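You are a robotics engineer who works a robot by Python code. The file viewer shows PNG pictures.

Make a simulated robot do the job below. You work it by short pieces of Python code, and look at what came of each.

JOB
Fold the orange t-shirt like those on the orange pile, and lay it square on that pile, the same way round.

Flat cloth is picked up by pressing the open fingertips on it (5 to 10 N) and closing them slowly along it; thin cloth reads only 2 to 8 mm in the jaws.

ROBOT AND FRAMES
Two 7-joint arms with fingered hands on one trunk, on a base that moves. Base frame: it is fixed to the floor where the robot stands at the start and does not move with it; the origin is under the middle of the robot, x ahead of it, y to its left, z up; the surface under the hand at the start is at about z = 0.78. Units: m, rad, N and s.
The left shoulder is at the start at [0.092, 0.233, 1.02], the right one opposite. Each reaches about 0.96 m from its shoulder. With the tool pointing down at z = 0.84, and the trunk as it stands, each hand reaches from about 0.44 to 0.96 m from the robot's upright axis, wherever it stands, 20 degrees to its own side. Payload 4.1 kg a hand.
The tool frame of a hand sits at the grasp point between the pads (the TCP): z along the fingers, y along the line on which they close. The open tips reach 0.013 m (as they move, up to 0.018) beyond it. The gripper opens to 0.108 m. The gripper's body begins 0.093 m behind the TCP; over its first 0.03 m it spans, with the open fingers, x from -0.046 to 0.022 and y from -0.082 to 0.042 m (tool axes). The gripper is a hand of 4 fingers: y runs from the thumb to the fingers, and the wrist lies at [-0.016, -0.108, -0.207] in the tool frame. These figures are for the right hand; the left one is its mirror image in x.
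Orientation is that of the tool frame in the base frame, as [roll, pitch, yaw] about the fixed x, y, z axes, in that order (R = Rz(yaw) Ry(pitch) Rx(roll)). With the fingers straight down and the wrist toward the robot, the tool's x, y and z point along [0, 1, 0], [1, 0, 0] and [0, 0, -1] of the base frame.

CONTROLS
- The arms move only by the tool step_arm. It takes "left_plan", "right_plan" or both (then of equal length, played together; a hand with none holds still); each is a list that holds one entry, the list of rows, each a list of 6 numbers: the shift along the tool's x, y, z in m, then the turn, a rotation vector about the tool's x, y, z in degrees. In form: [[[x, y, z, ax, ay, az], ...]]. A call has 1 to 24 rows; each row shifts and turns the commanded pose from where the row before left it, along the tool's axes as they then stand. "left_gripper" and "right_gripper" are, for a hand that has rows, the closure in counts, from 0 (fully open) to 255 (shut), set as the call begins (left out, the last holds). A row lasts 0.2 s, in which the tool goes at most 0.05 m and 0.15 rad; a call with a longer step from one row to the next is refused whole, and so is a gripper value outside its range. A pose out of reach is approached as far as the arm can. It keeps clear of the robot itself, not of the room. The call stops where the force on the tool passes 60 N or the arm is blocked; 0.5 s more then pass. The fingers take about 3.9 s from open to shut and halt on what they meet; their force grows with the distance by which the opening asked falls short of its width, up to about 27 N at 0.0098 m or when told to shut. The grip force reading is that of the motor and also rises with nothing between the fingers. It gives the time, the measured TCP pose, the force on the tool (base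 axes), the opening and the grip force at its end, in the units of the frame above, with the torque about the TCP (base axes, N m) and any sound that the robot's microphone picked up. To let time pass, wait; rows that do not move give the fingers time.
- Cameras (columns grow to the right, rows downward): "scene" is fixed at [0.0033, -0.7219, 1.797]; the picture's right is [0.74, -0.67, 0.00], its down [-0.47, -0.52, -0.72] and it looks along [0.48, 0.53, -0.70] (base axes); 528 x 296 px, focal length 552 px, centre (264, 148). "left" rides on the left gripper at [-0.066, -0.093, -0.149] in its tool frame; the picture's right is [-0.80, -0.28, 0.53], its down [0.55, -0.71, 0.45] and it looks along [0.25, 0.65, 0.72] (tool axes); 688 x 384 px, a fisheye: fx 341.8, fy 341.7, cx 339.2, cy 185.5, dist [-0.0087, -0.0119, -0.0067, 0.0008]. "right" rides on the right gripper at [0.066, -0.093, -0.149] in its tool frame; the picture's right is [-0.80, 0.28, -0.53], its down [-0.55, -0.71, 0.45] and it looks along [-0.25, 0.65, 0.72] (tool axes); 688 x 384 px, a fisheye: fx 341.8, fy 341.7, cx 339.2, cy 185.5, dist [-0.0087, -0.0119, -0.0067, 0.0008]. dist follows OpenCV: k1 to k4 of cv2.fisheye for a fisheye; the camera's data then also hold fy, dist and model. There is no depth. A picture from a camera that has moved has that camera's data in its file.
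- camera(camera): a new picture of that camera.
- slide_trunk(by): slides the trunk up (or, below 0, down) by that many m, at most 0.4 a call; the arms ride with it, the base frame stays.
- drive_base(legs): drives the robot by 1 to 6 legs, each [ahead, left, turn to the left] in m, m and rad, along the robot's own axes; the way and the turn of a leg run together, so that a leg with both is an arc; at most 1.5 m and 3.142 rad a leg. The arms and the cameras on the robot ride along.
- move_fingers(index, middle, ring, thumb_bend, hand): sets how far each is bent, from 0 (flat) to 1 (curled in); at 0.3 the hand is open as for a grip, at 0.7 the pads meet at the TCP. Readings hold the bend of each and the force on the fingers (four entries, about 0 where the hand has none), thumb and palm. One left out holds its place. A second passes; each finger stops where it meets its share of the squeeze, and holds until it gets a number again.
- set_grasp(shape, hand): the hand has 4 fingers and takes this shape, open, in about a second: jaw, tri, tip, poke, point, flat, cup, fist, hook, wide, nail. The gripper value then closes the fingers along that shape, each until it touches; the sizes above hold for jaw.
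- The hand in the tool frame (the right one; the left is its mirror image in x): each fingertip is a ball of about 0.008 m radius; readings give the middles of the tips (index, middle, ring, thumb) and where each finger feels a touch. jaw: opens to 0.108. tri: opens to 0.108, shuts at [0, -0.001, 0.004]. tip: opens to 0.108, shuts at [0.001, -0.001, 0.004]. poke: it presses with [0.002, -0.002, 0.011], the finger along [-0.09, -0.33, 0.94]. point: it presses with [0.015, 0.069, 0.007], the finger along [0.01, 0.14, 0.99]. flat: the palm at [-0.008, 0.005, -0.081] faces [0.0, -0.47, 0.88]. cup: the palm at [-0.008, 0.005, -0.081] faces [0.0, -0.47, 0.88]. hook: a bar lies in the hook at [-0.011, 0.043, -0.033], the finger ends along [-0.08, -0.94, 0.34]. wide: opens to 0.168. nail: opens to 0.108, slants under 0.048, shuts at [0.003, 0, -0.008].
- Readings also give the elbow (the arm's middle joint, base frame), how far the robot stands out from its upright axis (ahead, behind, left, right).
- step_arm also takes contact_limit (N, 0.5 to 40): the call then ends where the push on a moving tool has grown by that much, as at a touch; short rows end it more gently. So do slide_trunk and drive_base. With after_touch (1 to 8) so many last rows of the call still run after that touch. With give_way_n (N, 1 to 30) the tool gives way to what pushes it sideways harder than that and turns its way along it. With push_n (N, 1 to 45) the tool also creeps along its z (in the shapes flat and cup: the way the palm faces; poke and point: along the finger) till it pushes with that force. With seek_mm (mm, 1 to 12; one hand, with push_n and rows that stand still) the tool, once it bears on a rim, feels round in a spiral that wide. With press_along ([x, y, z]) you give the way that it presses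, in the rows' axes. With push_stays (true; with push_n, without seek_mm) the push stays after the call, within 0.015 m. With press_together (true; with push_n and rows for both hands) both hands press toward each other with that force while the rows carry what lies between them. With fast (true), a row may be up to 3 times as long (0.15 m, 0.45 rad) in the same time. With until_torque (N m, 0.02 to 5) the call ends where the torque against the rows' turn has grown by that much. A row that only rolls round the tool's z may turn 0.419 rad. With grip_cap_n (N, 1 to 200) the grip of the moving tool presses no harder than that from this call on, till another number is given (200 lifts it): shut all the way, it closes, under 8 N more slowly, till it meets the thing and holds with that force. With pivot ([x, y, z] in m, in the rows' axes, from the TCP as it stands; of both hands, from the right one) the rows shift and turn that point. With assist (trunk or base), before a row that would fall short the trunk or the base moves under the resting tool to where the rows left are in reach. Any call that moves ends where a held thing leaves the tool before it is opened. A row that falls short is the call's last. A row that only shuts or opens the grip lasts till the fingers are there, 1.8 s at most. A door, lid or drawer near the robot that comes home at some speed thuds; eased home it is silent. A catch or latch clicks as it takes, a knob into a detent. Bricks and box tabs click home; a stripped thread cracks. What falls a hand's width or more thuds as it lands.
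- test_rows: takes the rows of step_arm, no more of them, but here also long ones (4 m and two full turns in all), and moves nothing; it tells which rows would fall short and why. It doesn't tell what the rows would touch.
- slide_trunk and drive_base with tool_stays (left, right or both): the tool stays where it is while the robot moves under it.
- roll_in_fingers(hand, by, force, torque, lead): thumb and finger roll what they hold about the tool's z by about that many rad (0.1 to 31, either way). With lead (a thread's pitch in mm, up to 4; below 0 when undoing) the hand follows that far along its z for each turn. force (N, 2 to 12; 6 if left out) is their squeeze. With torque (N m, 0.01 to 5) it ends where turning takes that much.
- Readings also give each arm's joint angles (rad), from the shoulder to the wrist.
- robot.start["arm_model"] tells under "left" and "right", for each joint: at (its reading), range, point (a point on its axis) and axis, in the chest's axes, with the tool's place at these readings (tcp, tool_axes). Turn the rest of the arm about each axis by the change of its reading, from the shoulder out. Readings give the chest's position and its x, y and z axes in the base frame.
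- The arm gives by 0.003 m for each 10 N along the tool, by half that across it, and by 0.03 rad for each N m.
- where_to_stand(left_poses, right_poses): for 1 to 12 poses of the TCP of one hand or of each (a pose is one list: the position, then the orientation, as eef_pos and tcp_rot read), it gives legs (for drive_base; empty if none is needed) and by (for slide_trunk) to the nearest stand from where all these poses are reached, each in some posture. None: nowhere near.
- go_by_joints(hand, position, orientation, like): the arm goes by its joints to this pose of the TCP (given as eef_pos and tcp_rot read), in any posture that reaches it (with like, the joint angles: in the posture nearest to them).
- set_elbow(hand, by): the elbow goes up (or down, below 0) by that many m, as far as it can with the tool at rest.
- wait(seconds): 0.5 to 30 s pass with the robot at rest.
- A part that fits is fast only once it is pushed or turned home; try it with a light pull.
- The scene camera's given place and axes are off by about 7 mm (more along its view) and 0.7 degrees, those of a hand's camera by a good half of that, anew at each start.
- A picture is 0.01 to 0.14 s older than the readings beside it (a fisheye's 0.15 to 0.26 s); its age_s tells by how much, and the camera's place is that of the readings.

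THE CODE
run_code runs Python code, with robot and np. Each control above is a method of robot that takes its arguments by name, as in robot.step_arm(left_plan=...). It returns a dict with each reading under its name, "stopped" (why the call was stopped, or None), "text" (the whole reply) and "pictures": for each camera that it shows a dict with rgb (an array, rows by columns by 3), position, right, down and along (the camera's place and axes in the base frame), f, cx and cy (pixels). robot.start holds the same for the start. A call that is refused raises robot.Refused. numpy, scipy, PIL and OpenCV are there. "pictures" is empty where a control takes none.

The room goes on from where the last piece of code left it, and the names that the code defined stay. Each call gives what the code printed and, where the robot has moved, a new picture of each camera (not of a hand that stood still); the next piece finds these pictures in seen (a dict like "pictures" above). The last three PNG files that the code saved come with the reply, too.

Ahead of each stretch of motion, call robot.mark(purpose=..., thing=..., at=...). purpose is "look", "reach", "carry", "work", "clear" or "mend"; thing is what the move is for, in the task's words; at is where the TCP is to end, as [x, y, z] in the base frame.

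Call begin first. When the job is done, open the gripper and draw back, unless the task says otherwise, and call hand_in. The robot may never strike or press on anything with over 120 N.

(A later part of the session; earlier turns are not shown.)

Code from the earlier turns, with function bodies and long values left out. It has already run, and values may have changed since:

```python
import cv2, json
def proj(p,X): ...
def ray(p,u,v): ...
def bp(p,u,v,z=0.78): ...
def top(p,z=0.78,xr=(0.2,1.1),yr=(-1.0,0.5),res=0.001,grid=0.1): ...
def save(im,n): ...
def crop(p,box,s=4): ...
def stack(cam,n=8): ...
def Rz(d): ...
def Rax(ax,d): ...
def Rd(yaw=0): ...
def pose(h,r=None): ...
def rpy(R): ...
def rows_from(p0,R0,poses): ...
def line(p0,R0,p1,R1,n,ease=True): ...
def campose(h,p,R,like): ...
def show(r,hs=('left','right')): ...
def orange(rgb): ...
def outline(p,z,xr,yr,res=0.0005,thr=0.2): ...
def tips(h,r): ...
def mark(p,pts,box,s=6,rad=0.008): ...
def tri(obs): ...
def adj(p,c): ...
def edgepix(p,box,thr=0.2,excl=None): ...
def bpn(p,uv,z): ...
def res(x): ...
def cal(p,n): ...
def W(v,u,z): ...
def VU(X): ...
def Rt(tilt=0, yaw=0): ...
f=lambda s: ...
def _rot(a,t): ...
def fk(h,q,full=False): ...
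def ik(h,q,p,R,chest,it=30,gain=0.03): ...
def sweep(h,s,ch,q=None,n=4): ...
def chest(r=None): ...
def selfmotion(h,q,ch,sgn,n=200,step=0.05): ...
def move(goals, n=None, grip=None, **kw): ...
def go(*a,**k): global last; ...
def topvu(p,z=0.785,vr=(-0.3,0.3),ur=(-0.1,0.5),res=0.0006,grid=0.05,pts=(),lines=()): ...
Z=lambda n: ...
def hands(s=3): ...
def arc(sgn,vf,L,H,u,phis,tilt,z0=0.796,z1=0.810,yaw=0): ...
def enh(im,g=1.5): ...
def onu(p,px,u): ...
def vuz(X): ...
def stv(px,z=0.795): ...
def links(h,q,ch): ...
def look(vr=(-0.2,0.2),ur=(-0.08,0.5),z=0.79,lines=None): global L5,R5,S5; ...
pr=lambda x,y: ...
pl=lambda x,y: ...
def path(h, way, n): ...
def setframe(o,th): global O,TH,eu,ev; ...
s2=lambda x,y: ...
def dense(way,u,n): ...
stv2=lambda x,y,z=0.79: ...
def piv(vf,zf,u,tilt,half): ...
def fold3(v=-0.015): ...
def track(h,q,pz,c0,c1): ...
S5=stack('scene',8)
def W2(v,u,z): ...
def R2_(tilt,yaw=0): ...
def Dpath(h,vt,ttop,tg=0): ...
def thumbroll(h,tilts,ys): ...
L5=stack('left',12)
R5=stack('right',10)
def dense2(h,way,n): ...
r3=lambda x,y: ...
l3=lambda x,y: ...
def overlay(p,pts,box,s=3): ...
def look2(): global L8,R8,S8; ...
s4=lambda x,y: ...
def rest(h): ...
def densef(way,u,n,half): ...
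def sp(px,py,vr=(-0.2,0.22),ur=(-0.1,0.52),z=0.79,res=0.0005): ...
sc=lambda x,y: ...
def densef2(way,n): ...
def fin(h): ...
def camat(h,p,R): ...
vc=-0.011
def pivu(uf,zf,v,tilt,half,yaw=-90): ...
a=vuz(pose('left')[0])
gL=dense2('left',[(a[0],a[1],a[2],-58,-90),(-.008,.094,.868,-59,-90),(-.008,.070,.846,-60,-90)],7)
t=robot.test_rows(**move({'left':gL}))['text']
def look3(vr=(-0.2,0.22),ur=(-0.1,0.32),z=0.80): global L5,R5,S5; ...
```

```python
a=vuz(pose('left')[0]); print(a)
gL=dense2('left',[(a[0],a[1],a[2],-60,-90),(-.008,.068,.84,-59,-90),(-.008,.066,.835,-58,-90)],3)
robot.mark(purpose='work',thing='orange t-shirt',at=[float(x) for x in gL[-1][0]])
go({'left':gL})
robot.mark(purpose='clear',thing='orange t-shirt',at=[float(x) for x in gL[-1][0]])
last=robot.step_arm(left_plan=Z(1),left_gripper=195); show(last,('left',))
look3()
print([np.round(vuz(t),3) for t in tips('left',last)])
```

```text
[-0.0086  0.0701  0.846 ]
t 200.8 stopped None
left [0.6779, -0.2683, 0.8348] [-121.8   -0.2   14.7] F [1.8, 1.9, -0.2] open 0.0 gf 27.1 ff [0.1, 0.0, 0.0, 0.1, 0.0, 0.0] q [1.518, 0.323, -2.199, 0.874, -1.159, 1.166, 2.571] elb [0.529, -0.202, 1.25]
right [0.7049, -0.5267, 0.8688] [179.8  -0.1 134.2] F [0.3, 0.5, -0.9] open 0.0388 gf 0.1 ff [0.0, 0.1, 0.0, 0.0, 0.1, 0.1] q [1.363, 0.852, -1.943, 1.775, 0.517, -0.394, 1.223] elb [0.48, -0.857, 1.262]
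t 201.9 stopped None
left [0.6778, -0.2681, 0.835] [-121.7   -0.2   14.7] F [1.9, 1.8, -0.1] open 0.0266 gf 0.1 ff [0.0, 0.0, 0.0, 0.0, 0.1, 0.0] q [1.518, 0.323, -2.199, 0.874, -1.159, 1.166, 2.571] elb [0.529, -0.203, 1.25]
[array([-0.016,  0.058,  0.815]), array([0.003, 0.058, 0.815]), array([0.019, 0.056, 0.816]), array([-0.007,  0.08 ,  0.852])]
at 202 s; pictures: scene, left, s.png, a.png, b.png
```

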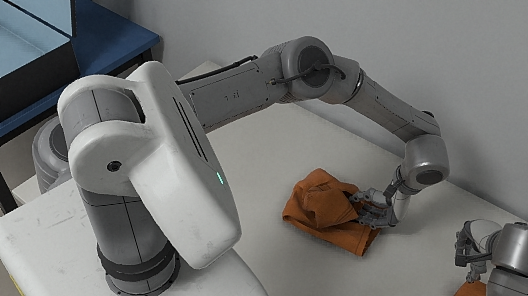

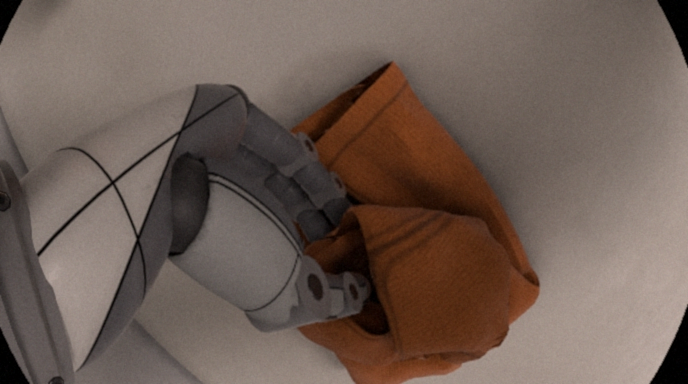

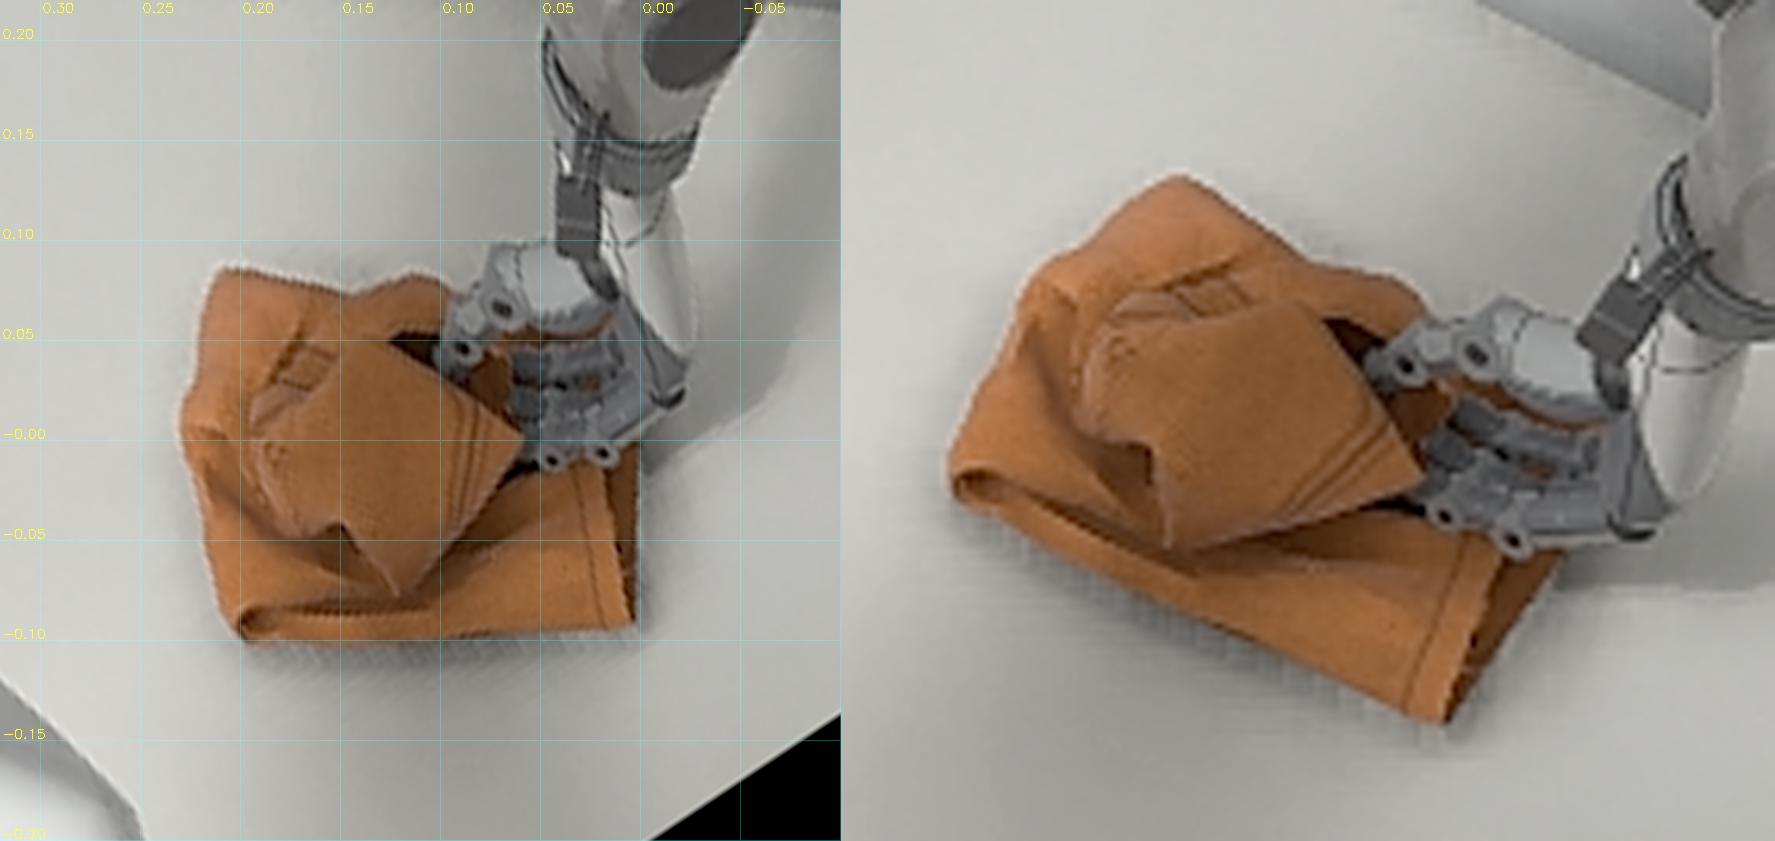

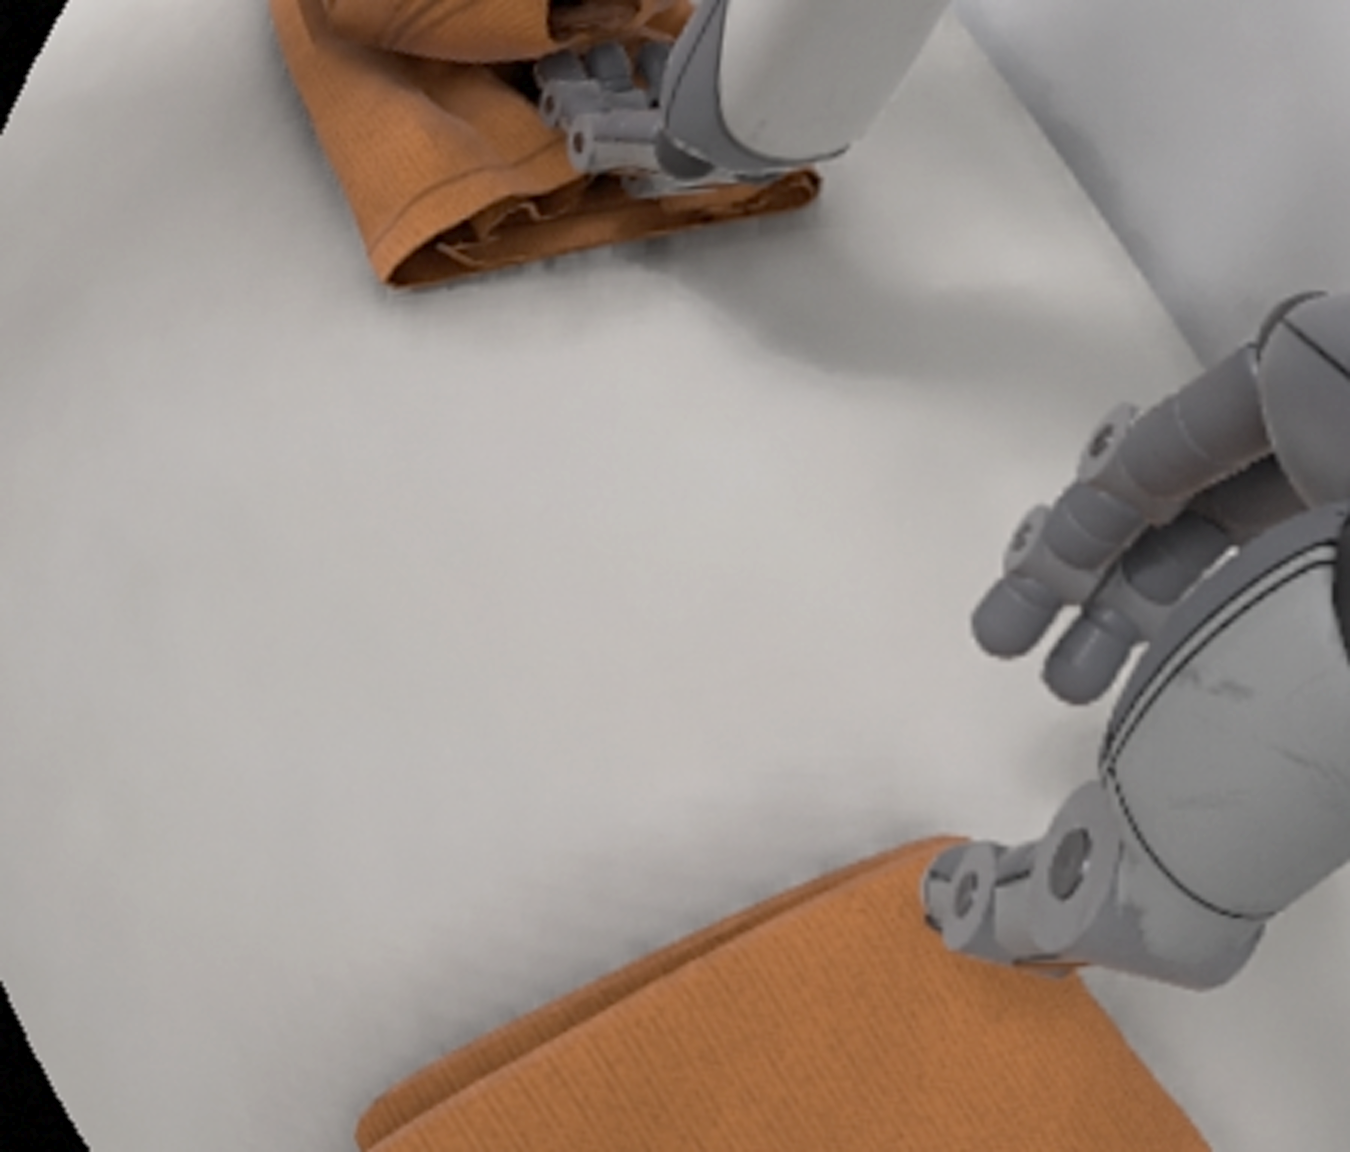

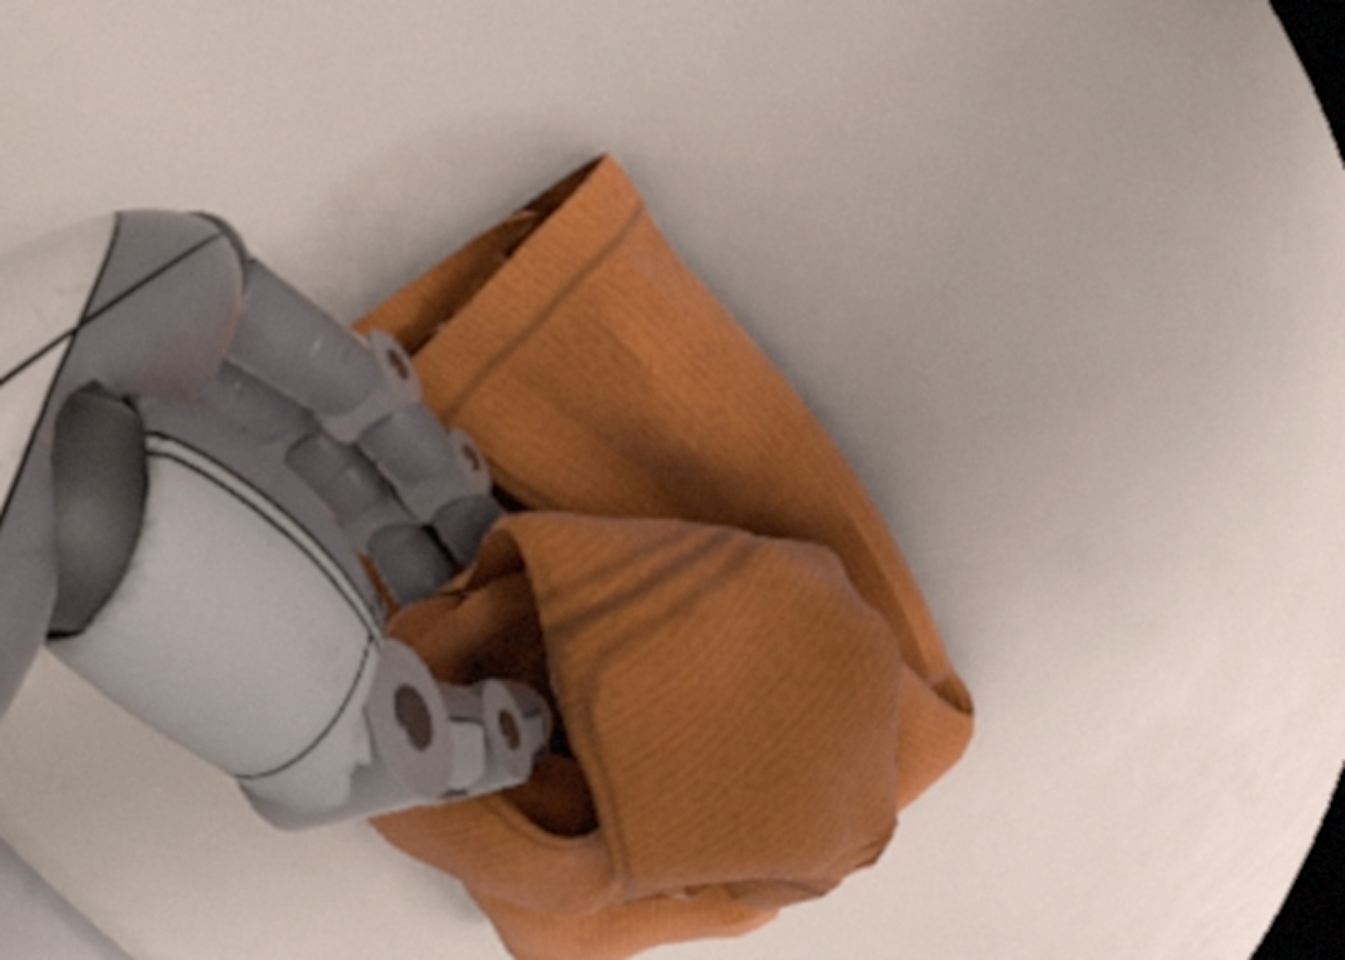

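```python
Sc=cal(S5,'scene')
sc=lambda x,y:(265+(x-840)/6.22-.5,140+y/6.22-.5); lc=lambda x,y:(150+x/2.5-.5,y/2.5-.5); rc=lambda x,y:(x/3-.5,y/3-.5)
for name,obs in [('near corner',[(Sc,sc(1290,297)),(L5,lc(622,893))]),('front tip',[(Sc,sc(1423,478)),(L5,lc(505,517)),(R5,rc(548,50))]),('hinge',[(Sc,sc(1172,550)),(L5,lc(830,545))]),('hinge',[(Sc,sc(1172,550)),(L5,lc(895,630))]),('rear',[(Sc,sc(1085,410)),(L5,lc(895,825))]),('rear2',[(Sc,sc(1110,325)),(L5,lc(870,865))]),('fold near',[(Sc,sc(960,495)),(L5,lc(965,690))]),('hem near',[(Sc,sc(1445,722)),(L5,lc(608,155)),(R5,rc(388,287))]),('far ear edge',[(Sc,sc(1325,320)),(L5,lc(590,835))])]:
    r=tri(obs); print(name,vuz(r[0]).round(3),r[1:])
S8=stack('scene',24); save(enh(crop(S8,(275,160,385,255),11)),'s.png')
L8=stack('left',10); save(enh(crop(L8,(280,170,560,384),5)),'b.png')
```

```text
near corner [-0.011  0.114  0.876] ([array([-0. ,  0.2]), array([-0.3,  0.6])],)
front tip [-0.026  0.047  0.831] ([array([0.3, 1.5]), array([-3.2,  4.1]), array([-0.7, -1.6])],)
hinge [-0.084  0.114  0.806] ([array([0.6, 1. ]), array([0.7, 3.8])],)
hinge [-0.091  0.116  0.83 ] ([array([-1.3, -4. ]), array([ -0.7, -15.4])],)
rear [-0.068  0.164  0.848] ([array([-0.1, -2.7]), array([ 1.9, -9.3])],)
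rear2 [-0.053  0.163  0.866] ([array([0. , 1.6]), array([-1.4,  5.6])],)
fold near [-0.101  0.194  0.8  ] ([array([0.2, 0.8]), array([-0. ,  2.4])],)
hem near [-0.087  0.001  0.794] ([array([1. , 1.1]), array([-4.1,  3.4]), array([-3.5, -2.5])],)
far ear edge [-0.012  0.099  0.873] ([array([-0. ,  0.7]), array([-1.1,  3. ])],)
at 202 s; pictures: s.png, b.png
```

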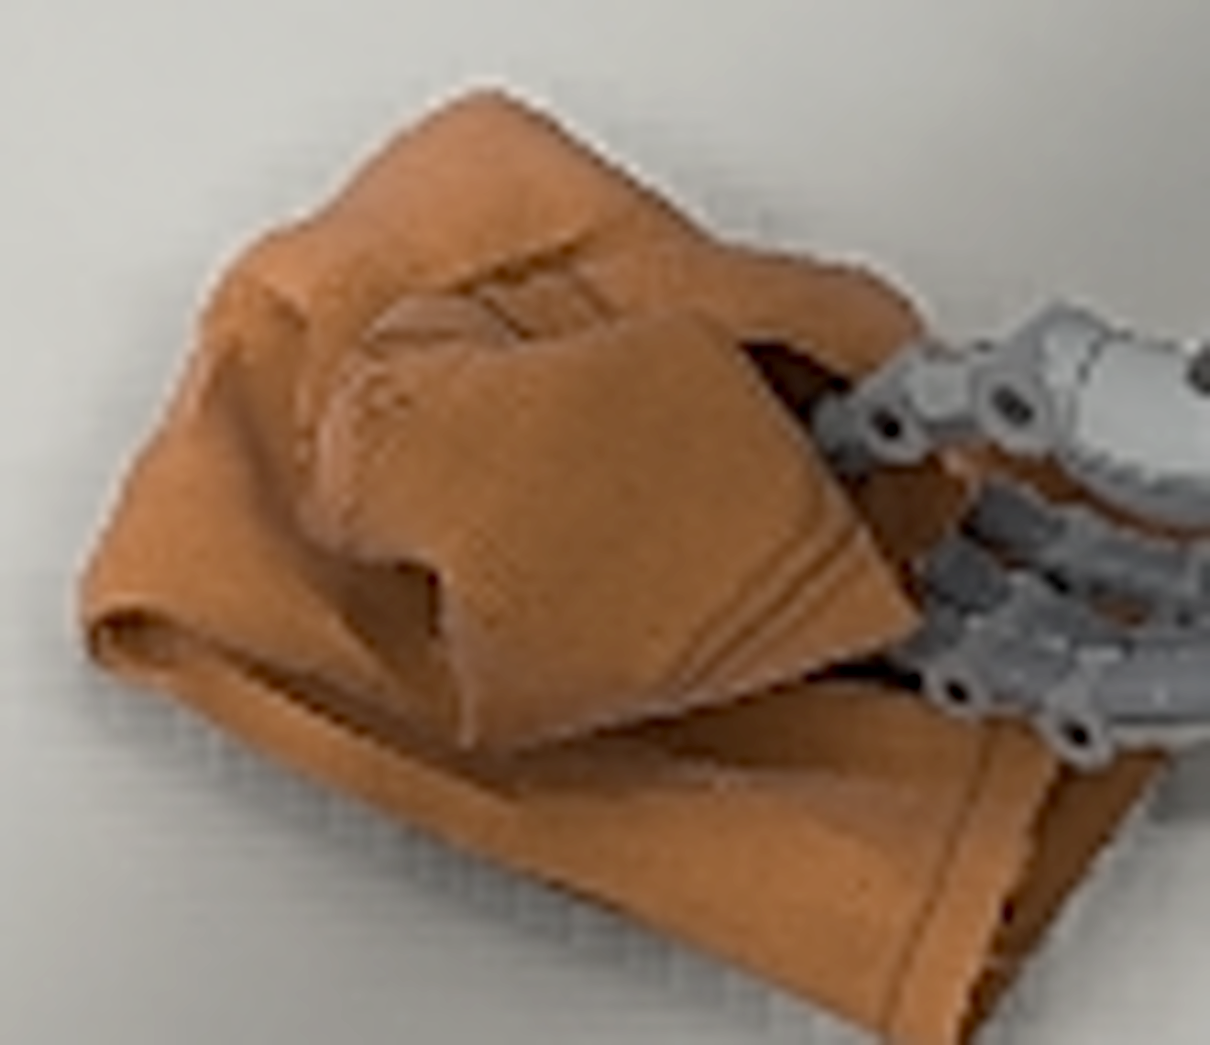

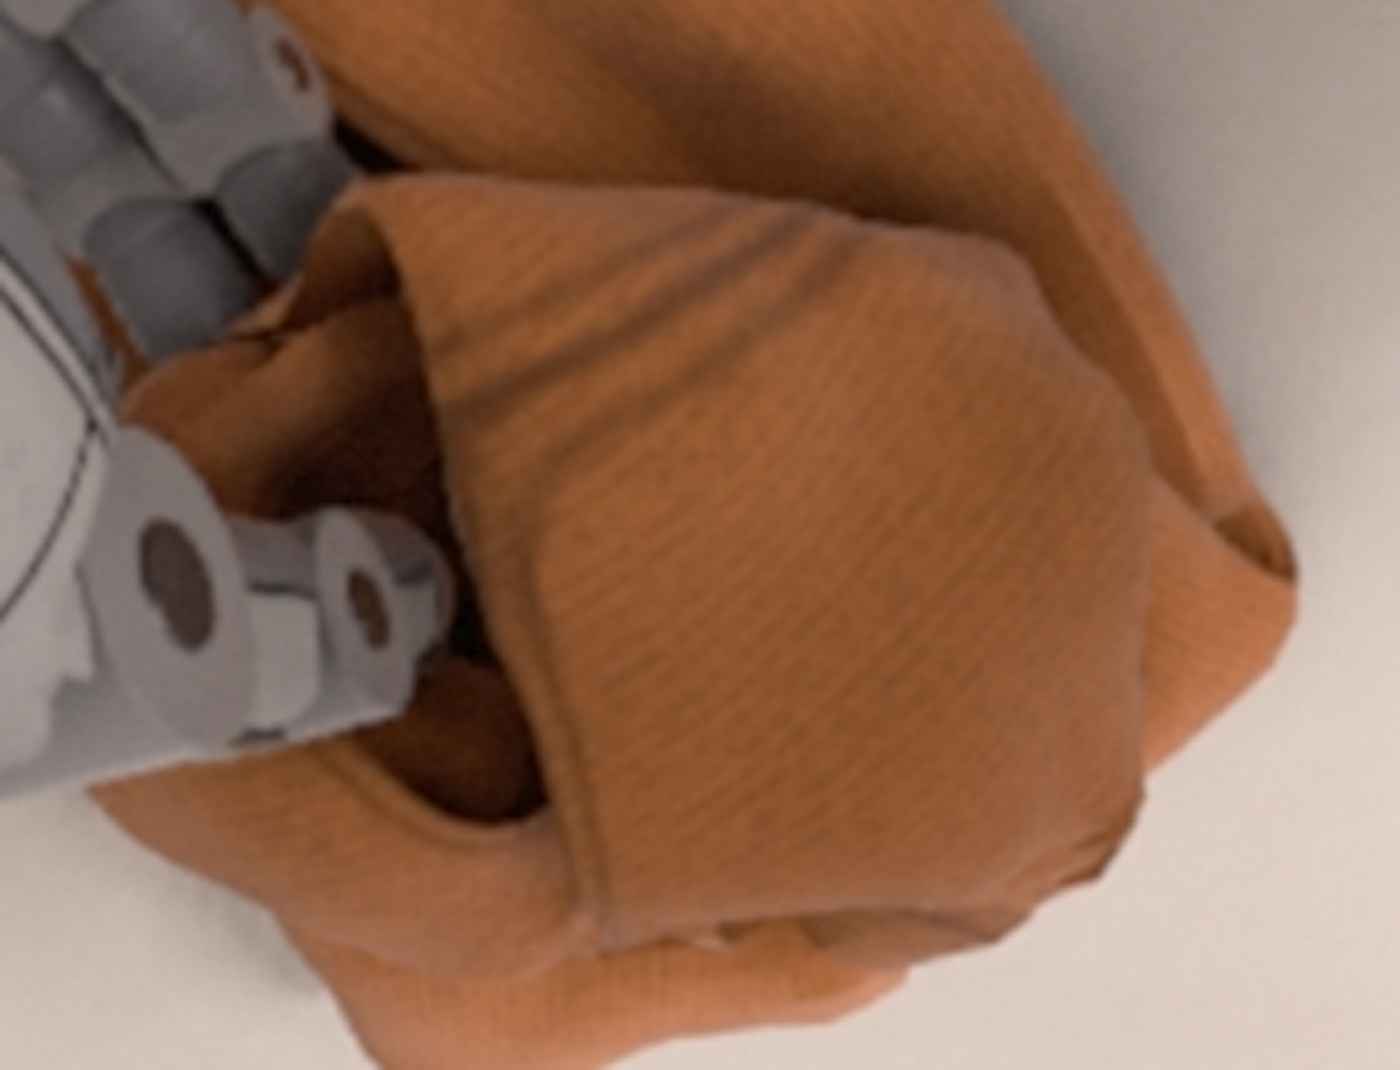

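```python
a=vuz(pose('left')[0]); print(a)
gL=dense2('left',[(a[0],a[1],a[2],-58,-90),(-.008,.04,.85,-54,-90),(-.004,.03,.885,-40,-90),(.005,.07,.922,-22,-90),(.018,.13,.928,-8,-90),(.025,.175,.92,0,-90)],16)
t=robot.test_rows(**move({'left':gL}))['text']; print(t[:200])
if t.startswith('every row'):
    robot.mark(purpose='mend',thing='orange t-shirt',at=[float(x) for x in gL[-1][0]])
    go({'left':gL},grip={'left':215})
    look3()
    L8=stack('left',10); save(enh(crop(L8,(230,80,600,384),4)),'b.png')
```

```text
[-0.0079  0.0658  0.835 ]
every row is in reach
left fingertips at the last pose, as now bent (base frame): [[0.68, -0.176, 0.915], [0.697, -0.17, 0.915], [0.714, -0.167, 0.918], [0.679, -0.133, 0.916]]
t 206.4 stopped None
left [0.6829, -0.1536, 0.9188] [179.5   0.   13.8] F [2.5, -0.4, -0.2] open 0.0157 gf 0.1 ff [0.0, 0.1, 0.0, 0.0, 0.1, 0.0] q [1.127, 1.164, -1.567, 1.375, -0.744, 0.763, 1.744] elb [0.391, 0.098, 1.252]
right [0.7047, -0.5252, 0.869] [179.9  -0.1 134.2] F [0.3, 0.2, -1.2] open 0.0388 gf 0.1 ff [0.0, 0.0, 0.1, 0.0, 0.0, 0.0] q [1.363, 0.85, -1.944, 1.772, 0.518, -0.393, 1.222] elb [0.48, -0.857, 1.262]
at 206 s; pictures: scene, left, s.png, a.png, b.png
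```

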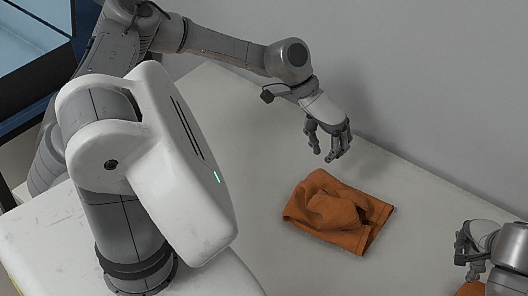

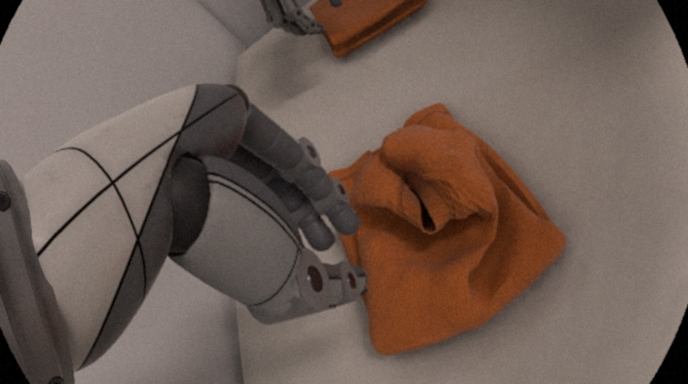

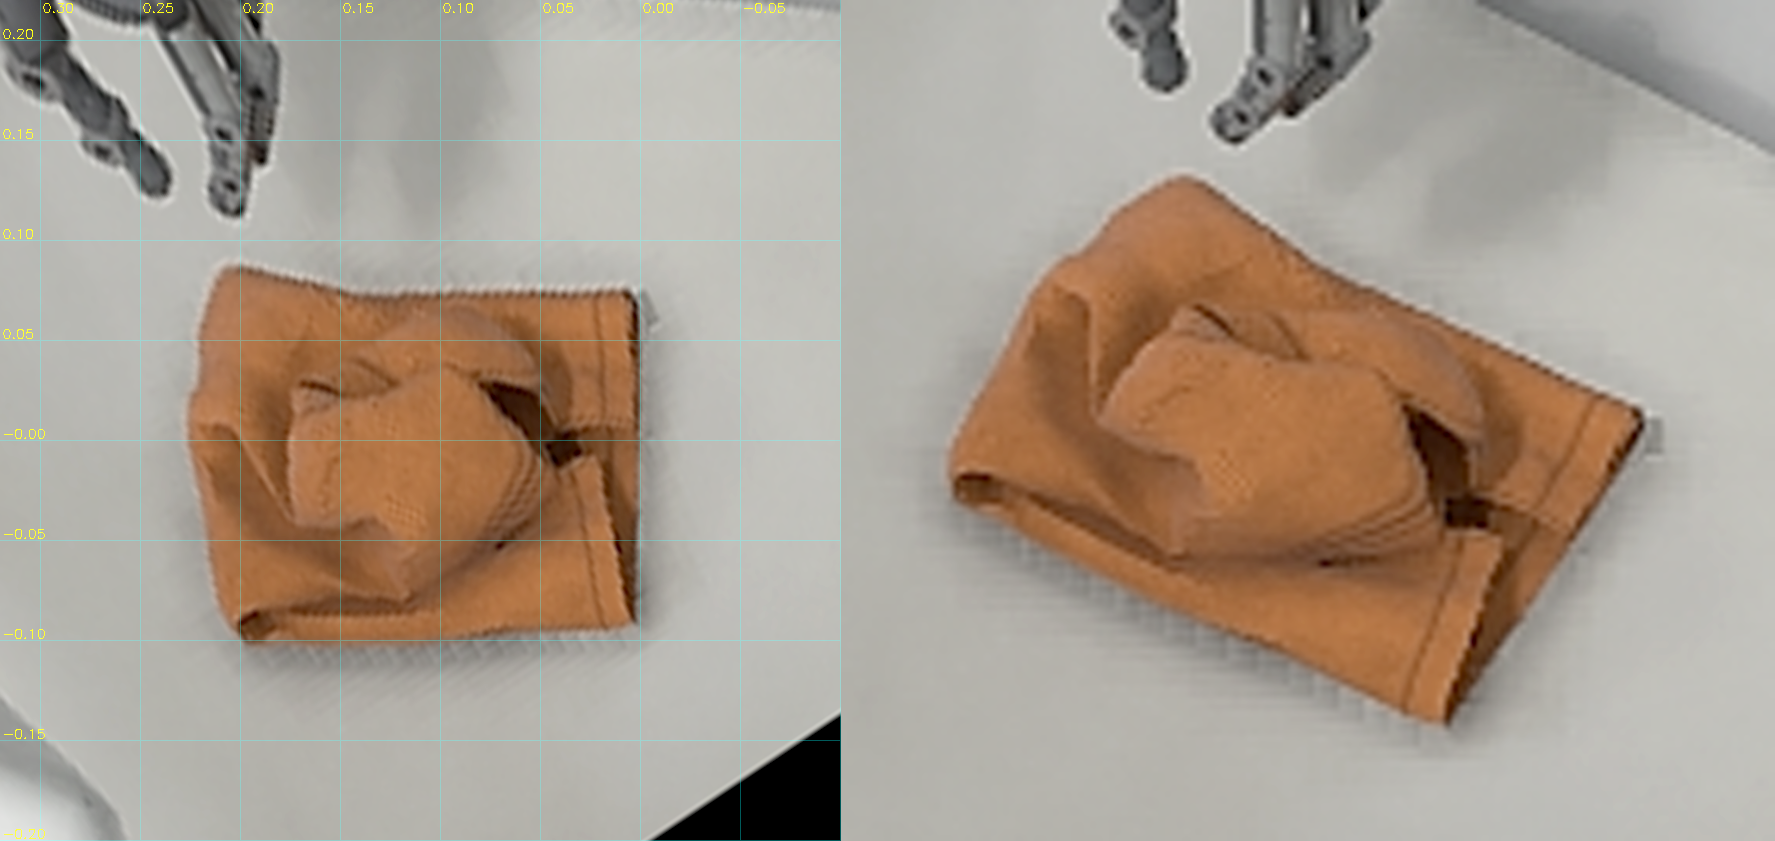

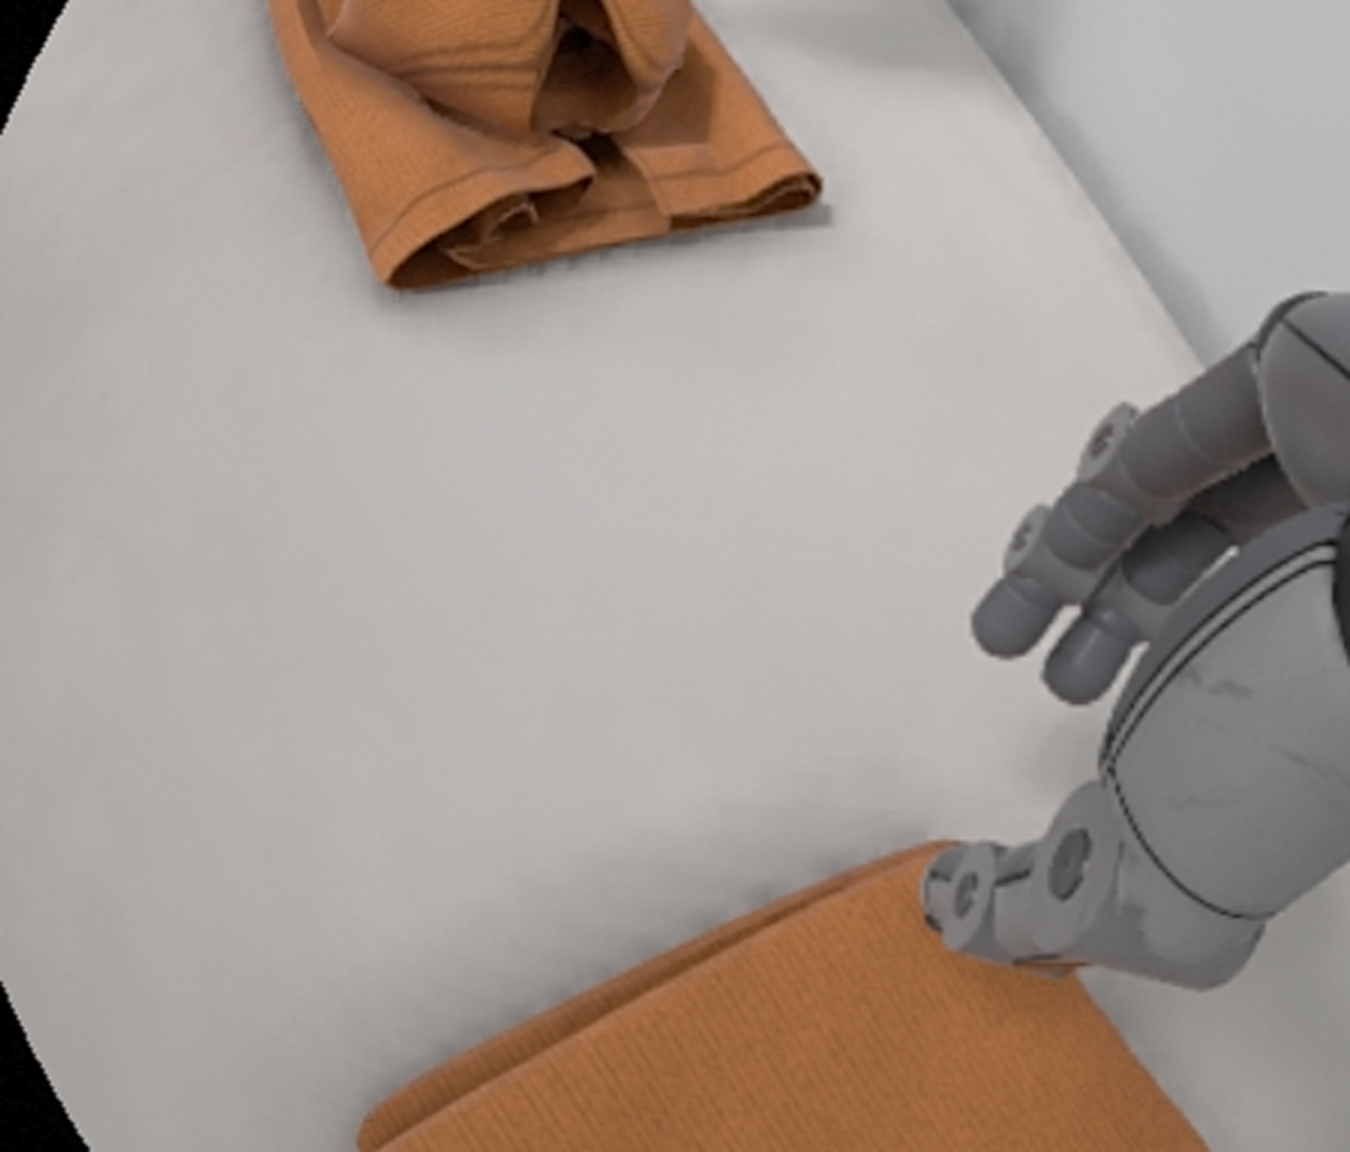

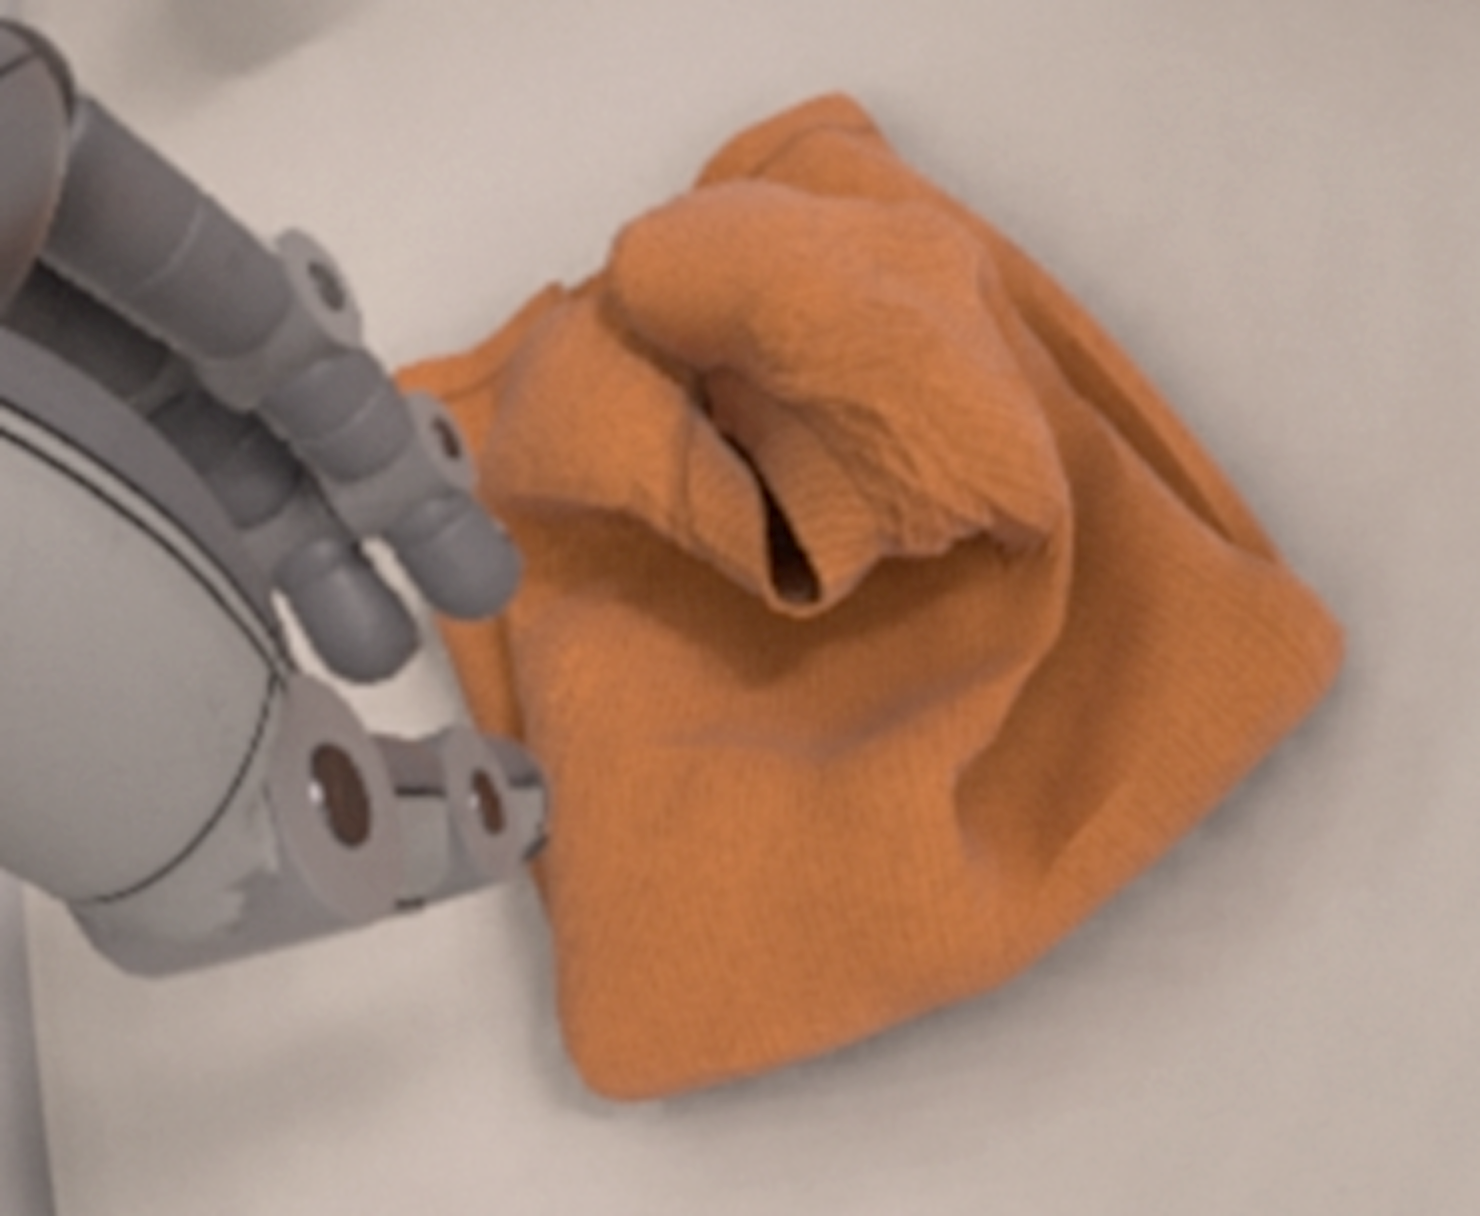

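```python
Sc=cal(S5,'scene'); lc=lambda x,y:(230+x/4-.5,80+y/4-.5)
for name,obs in [('collar V',[(Sc,sc(1195,306)),(L8,lc(797,612))]),('near blob',[(Sc,sc(1372,368)),(L8,lc(612,265))]),('valley',[(Sc,sc(1305,358)),(L8,lc(700,385))]),('mouth top',[(Sc,sc(1405,400)),(R5,rc(562,15))]),('mouth far',[(Sc,sc(1478,445)),(R5,rc(640,95))]),('mouth near low',[(Sc,sc(1445,520)),(R5,rc(530,130))]),('rear near',[(Sc,sc(1100,418)),(L8,lc(1060,540))]),('hinge near',[(Sc,sc(1180,555)),(R5,rc(330,38))]),('fold far',[(Sc,sc(1185,178)),(L8,lc(610,1098))]),('fold near',[(Sc,sc(958,490)),(L8,lc(1340,640))]),('ridge',[(Sc,sc(1078,295)),(L8,lc(960,790))]),('far collar stitch',[(Sc,sc(1262,318)),(L8,lc(678,520))])]:
    r=tri(obs); print(name,vuz(r[0]).round(3),r[1:])
A=enh(topvu(L8,z=0.85,vr=(-0.12,0.1),ur=(0.0,0.24),res=0.0003,grid=0.02)); B=enh(topvu(cal(stack('scene',20),'scene'),z=0.85,vr=(-0.12,0.1),ur=(0.0,0.24),res=0.0003,grid=0.02))
save(np.hstack([A,B]),'s.png'); save(enh(crop(stack('right',10),(90,0,290,110),7)),'a.png')
```

```text
collar V [-0.012  0.153  0.847] ([array([-1. ,  0.6]), array([-3.6, -0.6])],)
near blob [-0.018  0.077  0.869] ([array([-0.3,  0.2]), array([-0.9, -0.1])],)
valley [-0.019  0.104  0.856] ([array([-0.8,  0.6]), array([-2.8, -0.4])],)
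mouth top [-0.005  0.07   0.831] ([array([-1.5,  3.3]), array([ 7.3, -4.7])],)
mouth far [0.016 0.046 0.809] ([array([-0.4,  0.9]), array([ 2. , -1.1])],)
mouth near low [-0.024  0.039  0.808] ([array([-0.6,  2.1]), array([ 4.1, -3.4])],)
rear near [-0.062  0.162  0.828] ([array([-0.6,  0.2]), array([-1.9, -0.5])],)
hinge near [-0.076  0.116  0.795] ([array([-0.1,  0.5]), array([ 0.8, -0.7])],)
fold far [0.074 0.206 0.806] ([array([-1.7,  1.1]), array([-6., -1.])],)
fold near [-0.099  0.201  0.8  ] ([array([-1.5,  0.1]), array([-3.9, -1.4])],)
ridge [-0.022  0.195  0.837] ([array([-0.7,  0.3]), array([-2.4, -0.6])],)
far collar stitch [-0.004  0.127  0.851] ([array([ 0.2, -0.1]), array([0.6, 0. ])],)
at 206 s; pictures: s.png, a.png
```

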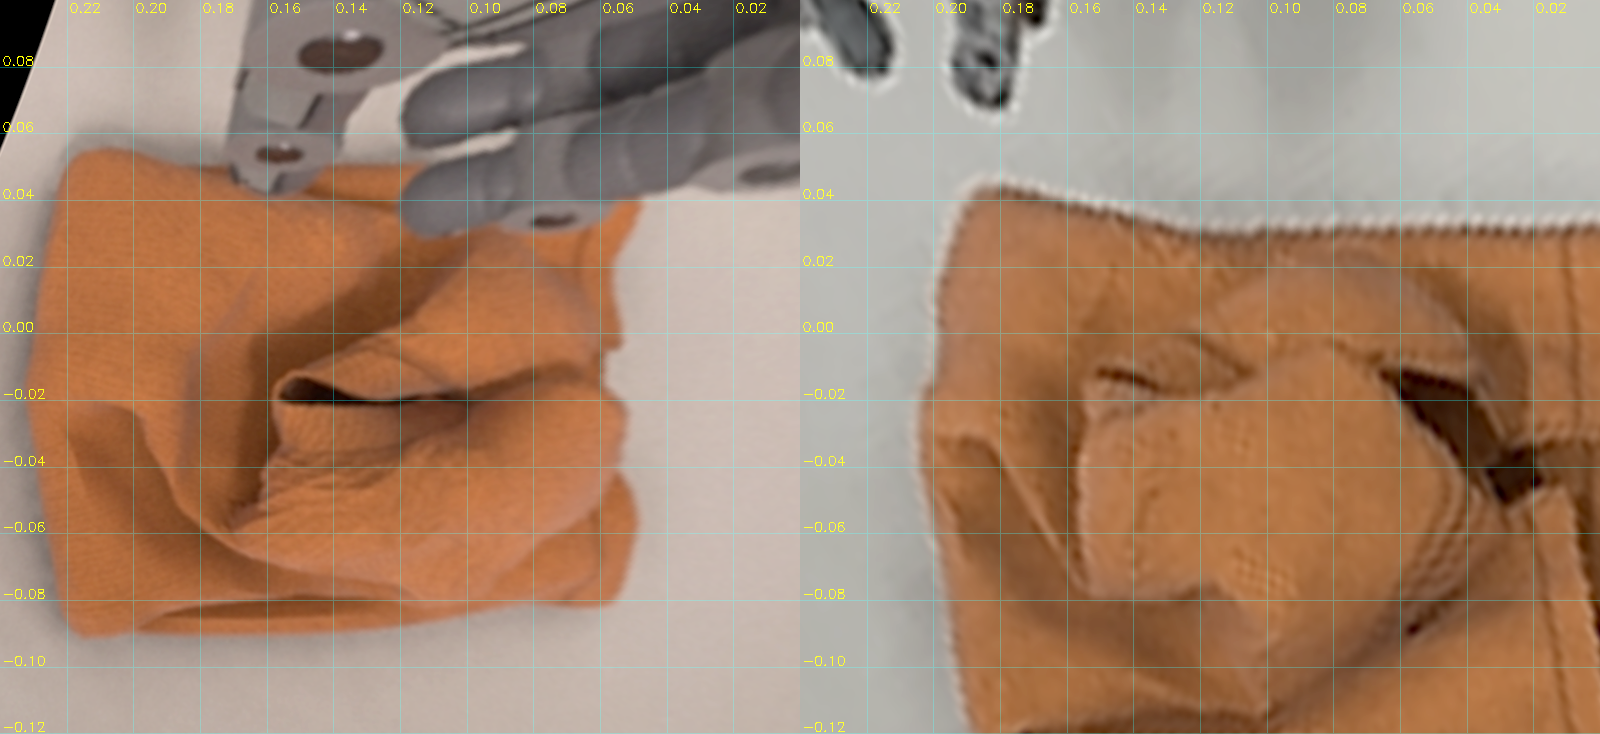

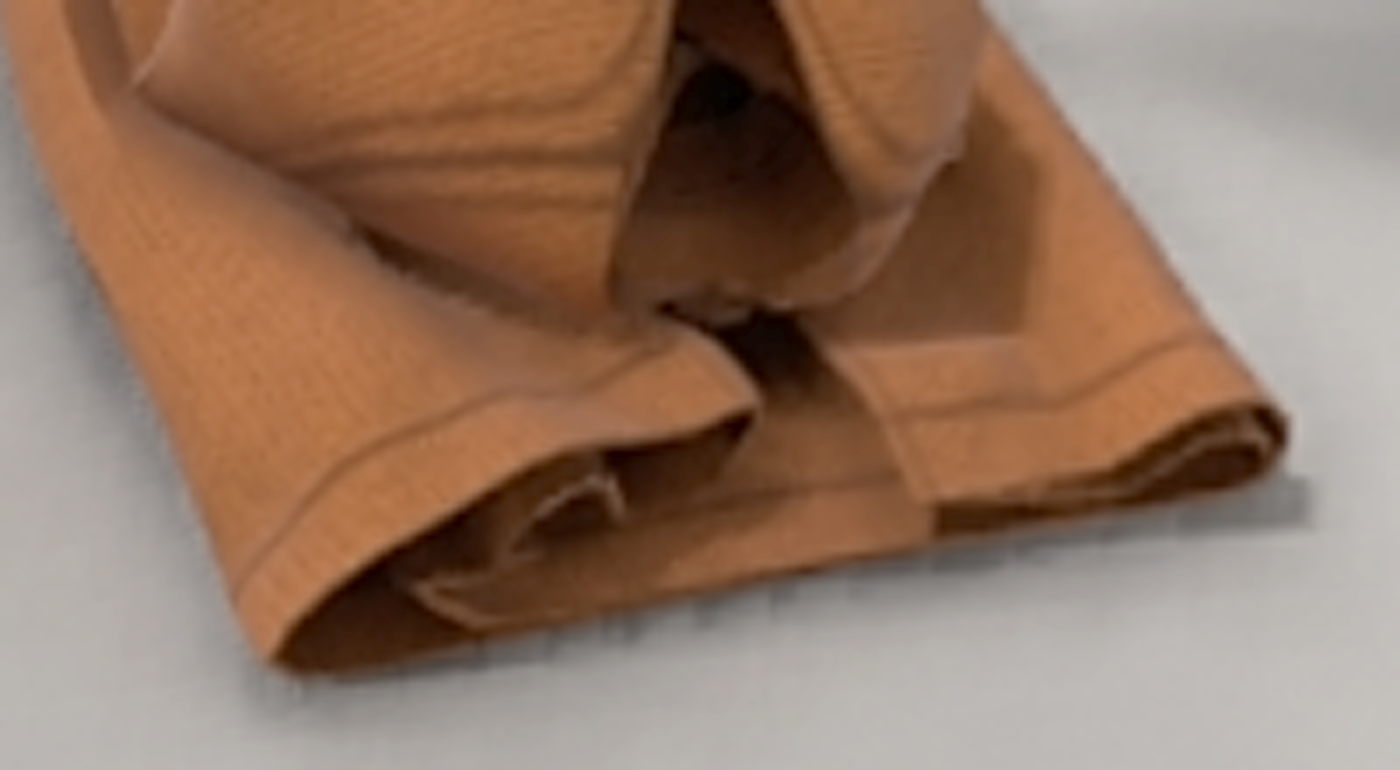

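```python
gL=path('left',[(W(.02,.196,.87),Rt(8,-90)),(W(.015,.190,.808),Rt(12,-90))],18)
gR=path('right',[(W(-.035,-.06,.905),Rt(0,18)),(W(-.02,.07,.91),Rt(0,3)),(W(-.016,.101,.892),Rt(0,0))],18)
t=robot.test_rows(**move({'left':gL,'right':gR}))['text']; print(t[:300])
ch=chest()
for h,g in (('left',gL),('right',gR)):
    o=sweep(h,[pose(h),g[8],g[-1]],ch,np.array(last[h+'_joint angles']))[-1]; print(h,o[0],o[1],{k:tuple(float(x) for x in np.round(vuz(v),2)) for k,v in links(h,o[2],ch).items() if k!='ax6'})
if t.startswith('every row'):
    robot.mark(purpose='mend',thing='orange t-shirt',at=[float(x) for x in gR[-1][0]])
    go({'left':gL,'right':gR},grip={'left':225,'right':250})
    last=robot.step_arm(left_plan=Z(6),push_n=5); show(last,('left',))
    look3()
    print([np.round(vuz(t),3) for t in tips('left',last)],[np.round(vuz(t),3) for t in tips('right',last)])
```

```text
every row is in reach
left fingertips at the last pose, as now bent (base frame): [[0.666, -0.16, 0.808], [0.683, -0.155, 0.808], [0.7, -0.151, 0.811], [0.666, -0.127, 0.802]]
right fingertips at the last pose, as now bent (base frame): [[0.686, -0.22, 0.887], [0.691, -0.238, 0.888], [0.696, -0.255,
left 1.6191185952303787e-14 1.1163427280300904 {'j6': (0.03, 0.34, 0.99), 'fore': (0.02, 0.38, 0.94), 'j5': (-0.14, 0.48, 1.07), 'elb': (-0.23, 0.49, 1.13)}
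right 1.735999762954231e-15 0.5448735272504628 {'j6': (-0.12, 0.08, 1.1), 'fore': (-0.18, 0.08, 1.06), 'j5': (-0.21, -0.13, 1.11), 'elb': (-0.26, -0.22, 1.15)}
t 210.5 stopped None
left [0.6696, -0.1414, 0.8084] [168.4  -0.1  14.1] F [2.2, -0.7, 1.2] open 0.0142 gf 0.2 ff [0.0, 0.1, 0.1, 0.1, 0.1, 0.0] q [0.789, 1.04, -1.379, 1.187, -0.518, 0.761, 1.319] elb [0.361, 0.093, 1.147]
right [0.6608, -0.2357, 0.8922] [-180.    -0.2  104.3] F [0.6, 0.2, 0.9] open 0.0025 gf 0.0 ff [0.1, 0.0, 0.0, 0.0, 0.1, 0.0] q [1.433, 0.166, -1.738, 1.539, 0.675, -1.148, 1.777] elb [0.519, -0.603, 1.212]
t 212.1 stopped None
left [0.6699, -0.1424, 0.8042] [168.4  -0.2  14.2] F [1.5, -0.4, 4.1] open 0.0124 gf 0.0 ff [0.0, 0.0, 0.1, 0.0, 0.0, 0.0] q [0.785, 1.03, -1.379, 1.175, -0.518, 0.761, 1.312] elb [0.361, 0.091, 1.144]
[array([0.007, 0.175, 0.803]), array([0.025, 0.175, 0.804]), array([0.042, 0.175, 0.807]), array([0.015, 0.204, 0.798])] [array([-0.007,  0.109,  0.887]), array([-0.007,  0.092,  0.888]), array([-0.008,  0.074,  0.893]), array([-0.027,  0.102,  0.889])]
at 212 s; pictures: scene, right, left, s.png, a.png, b.png
```

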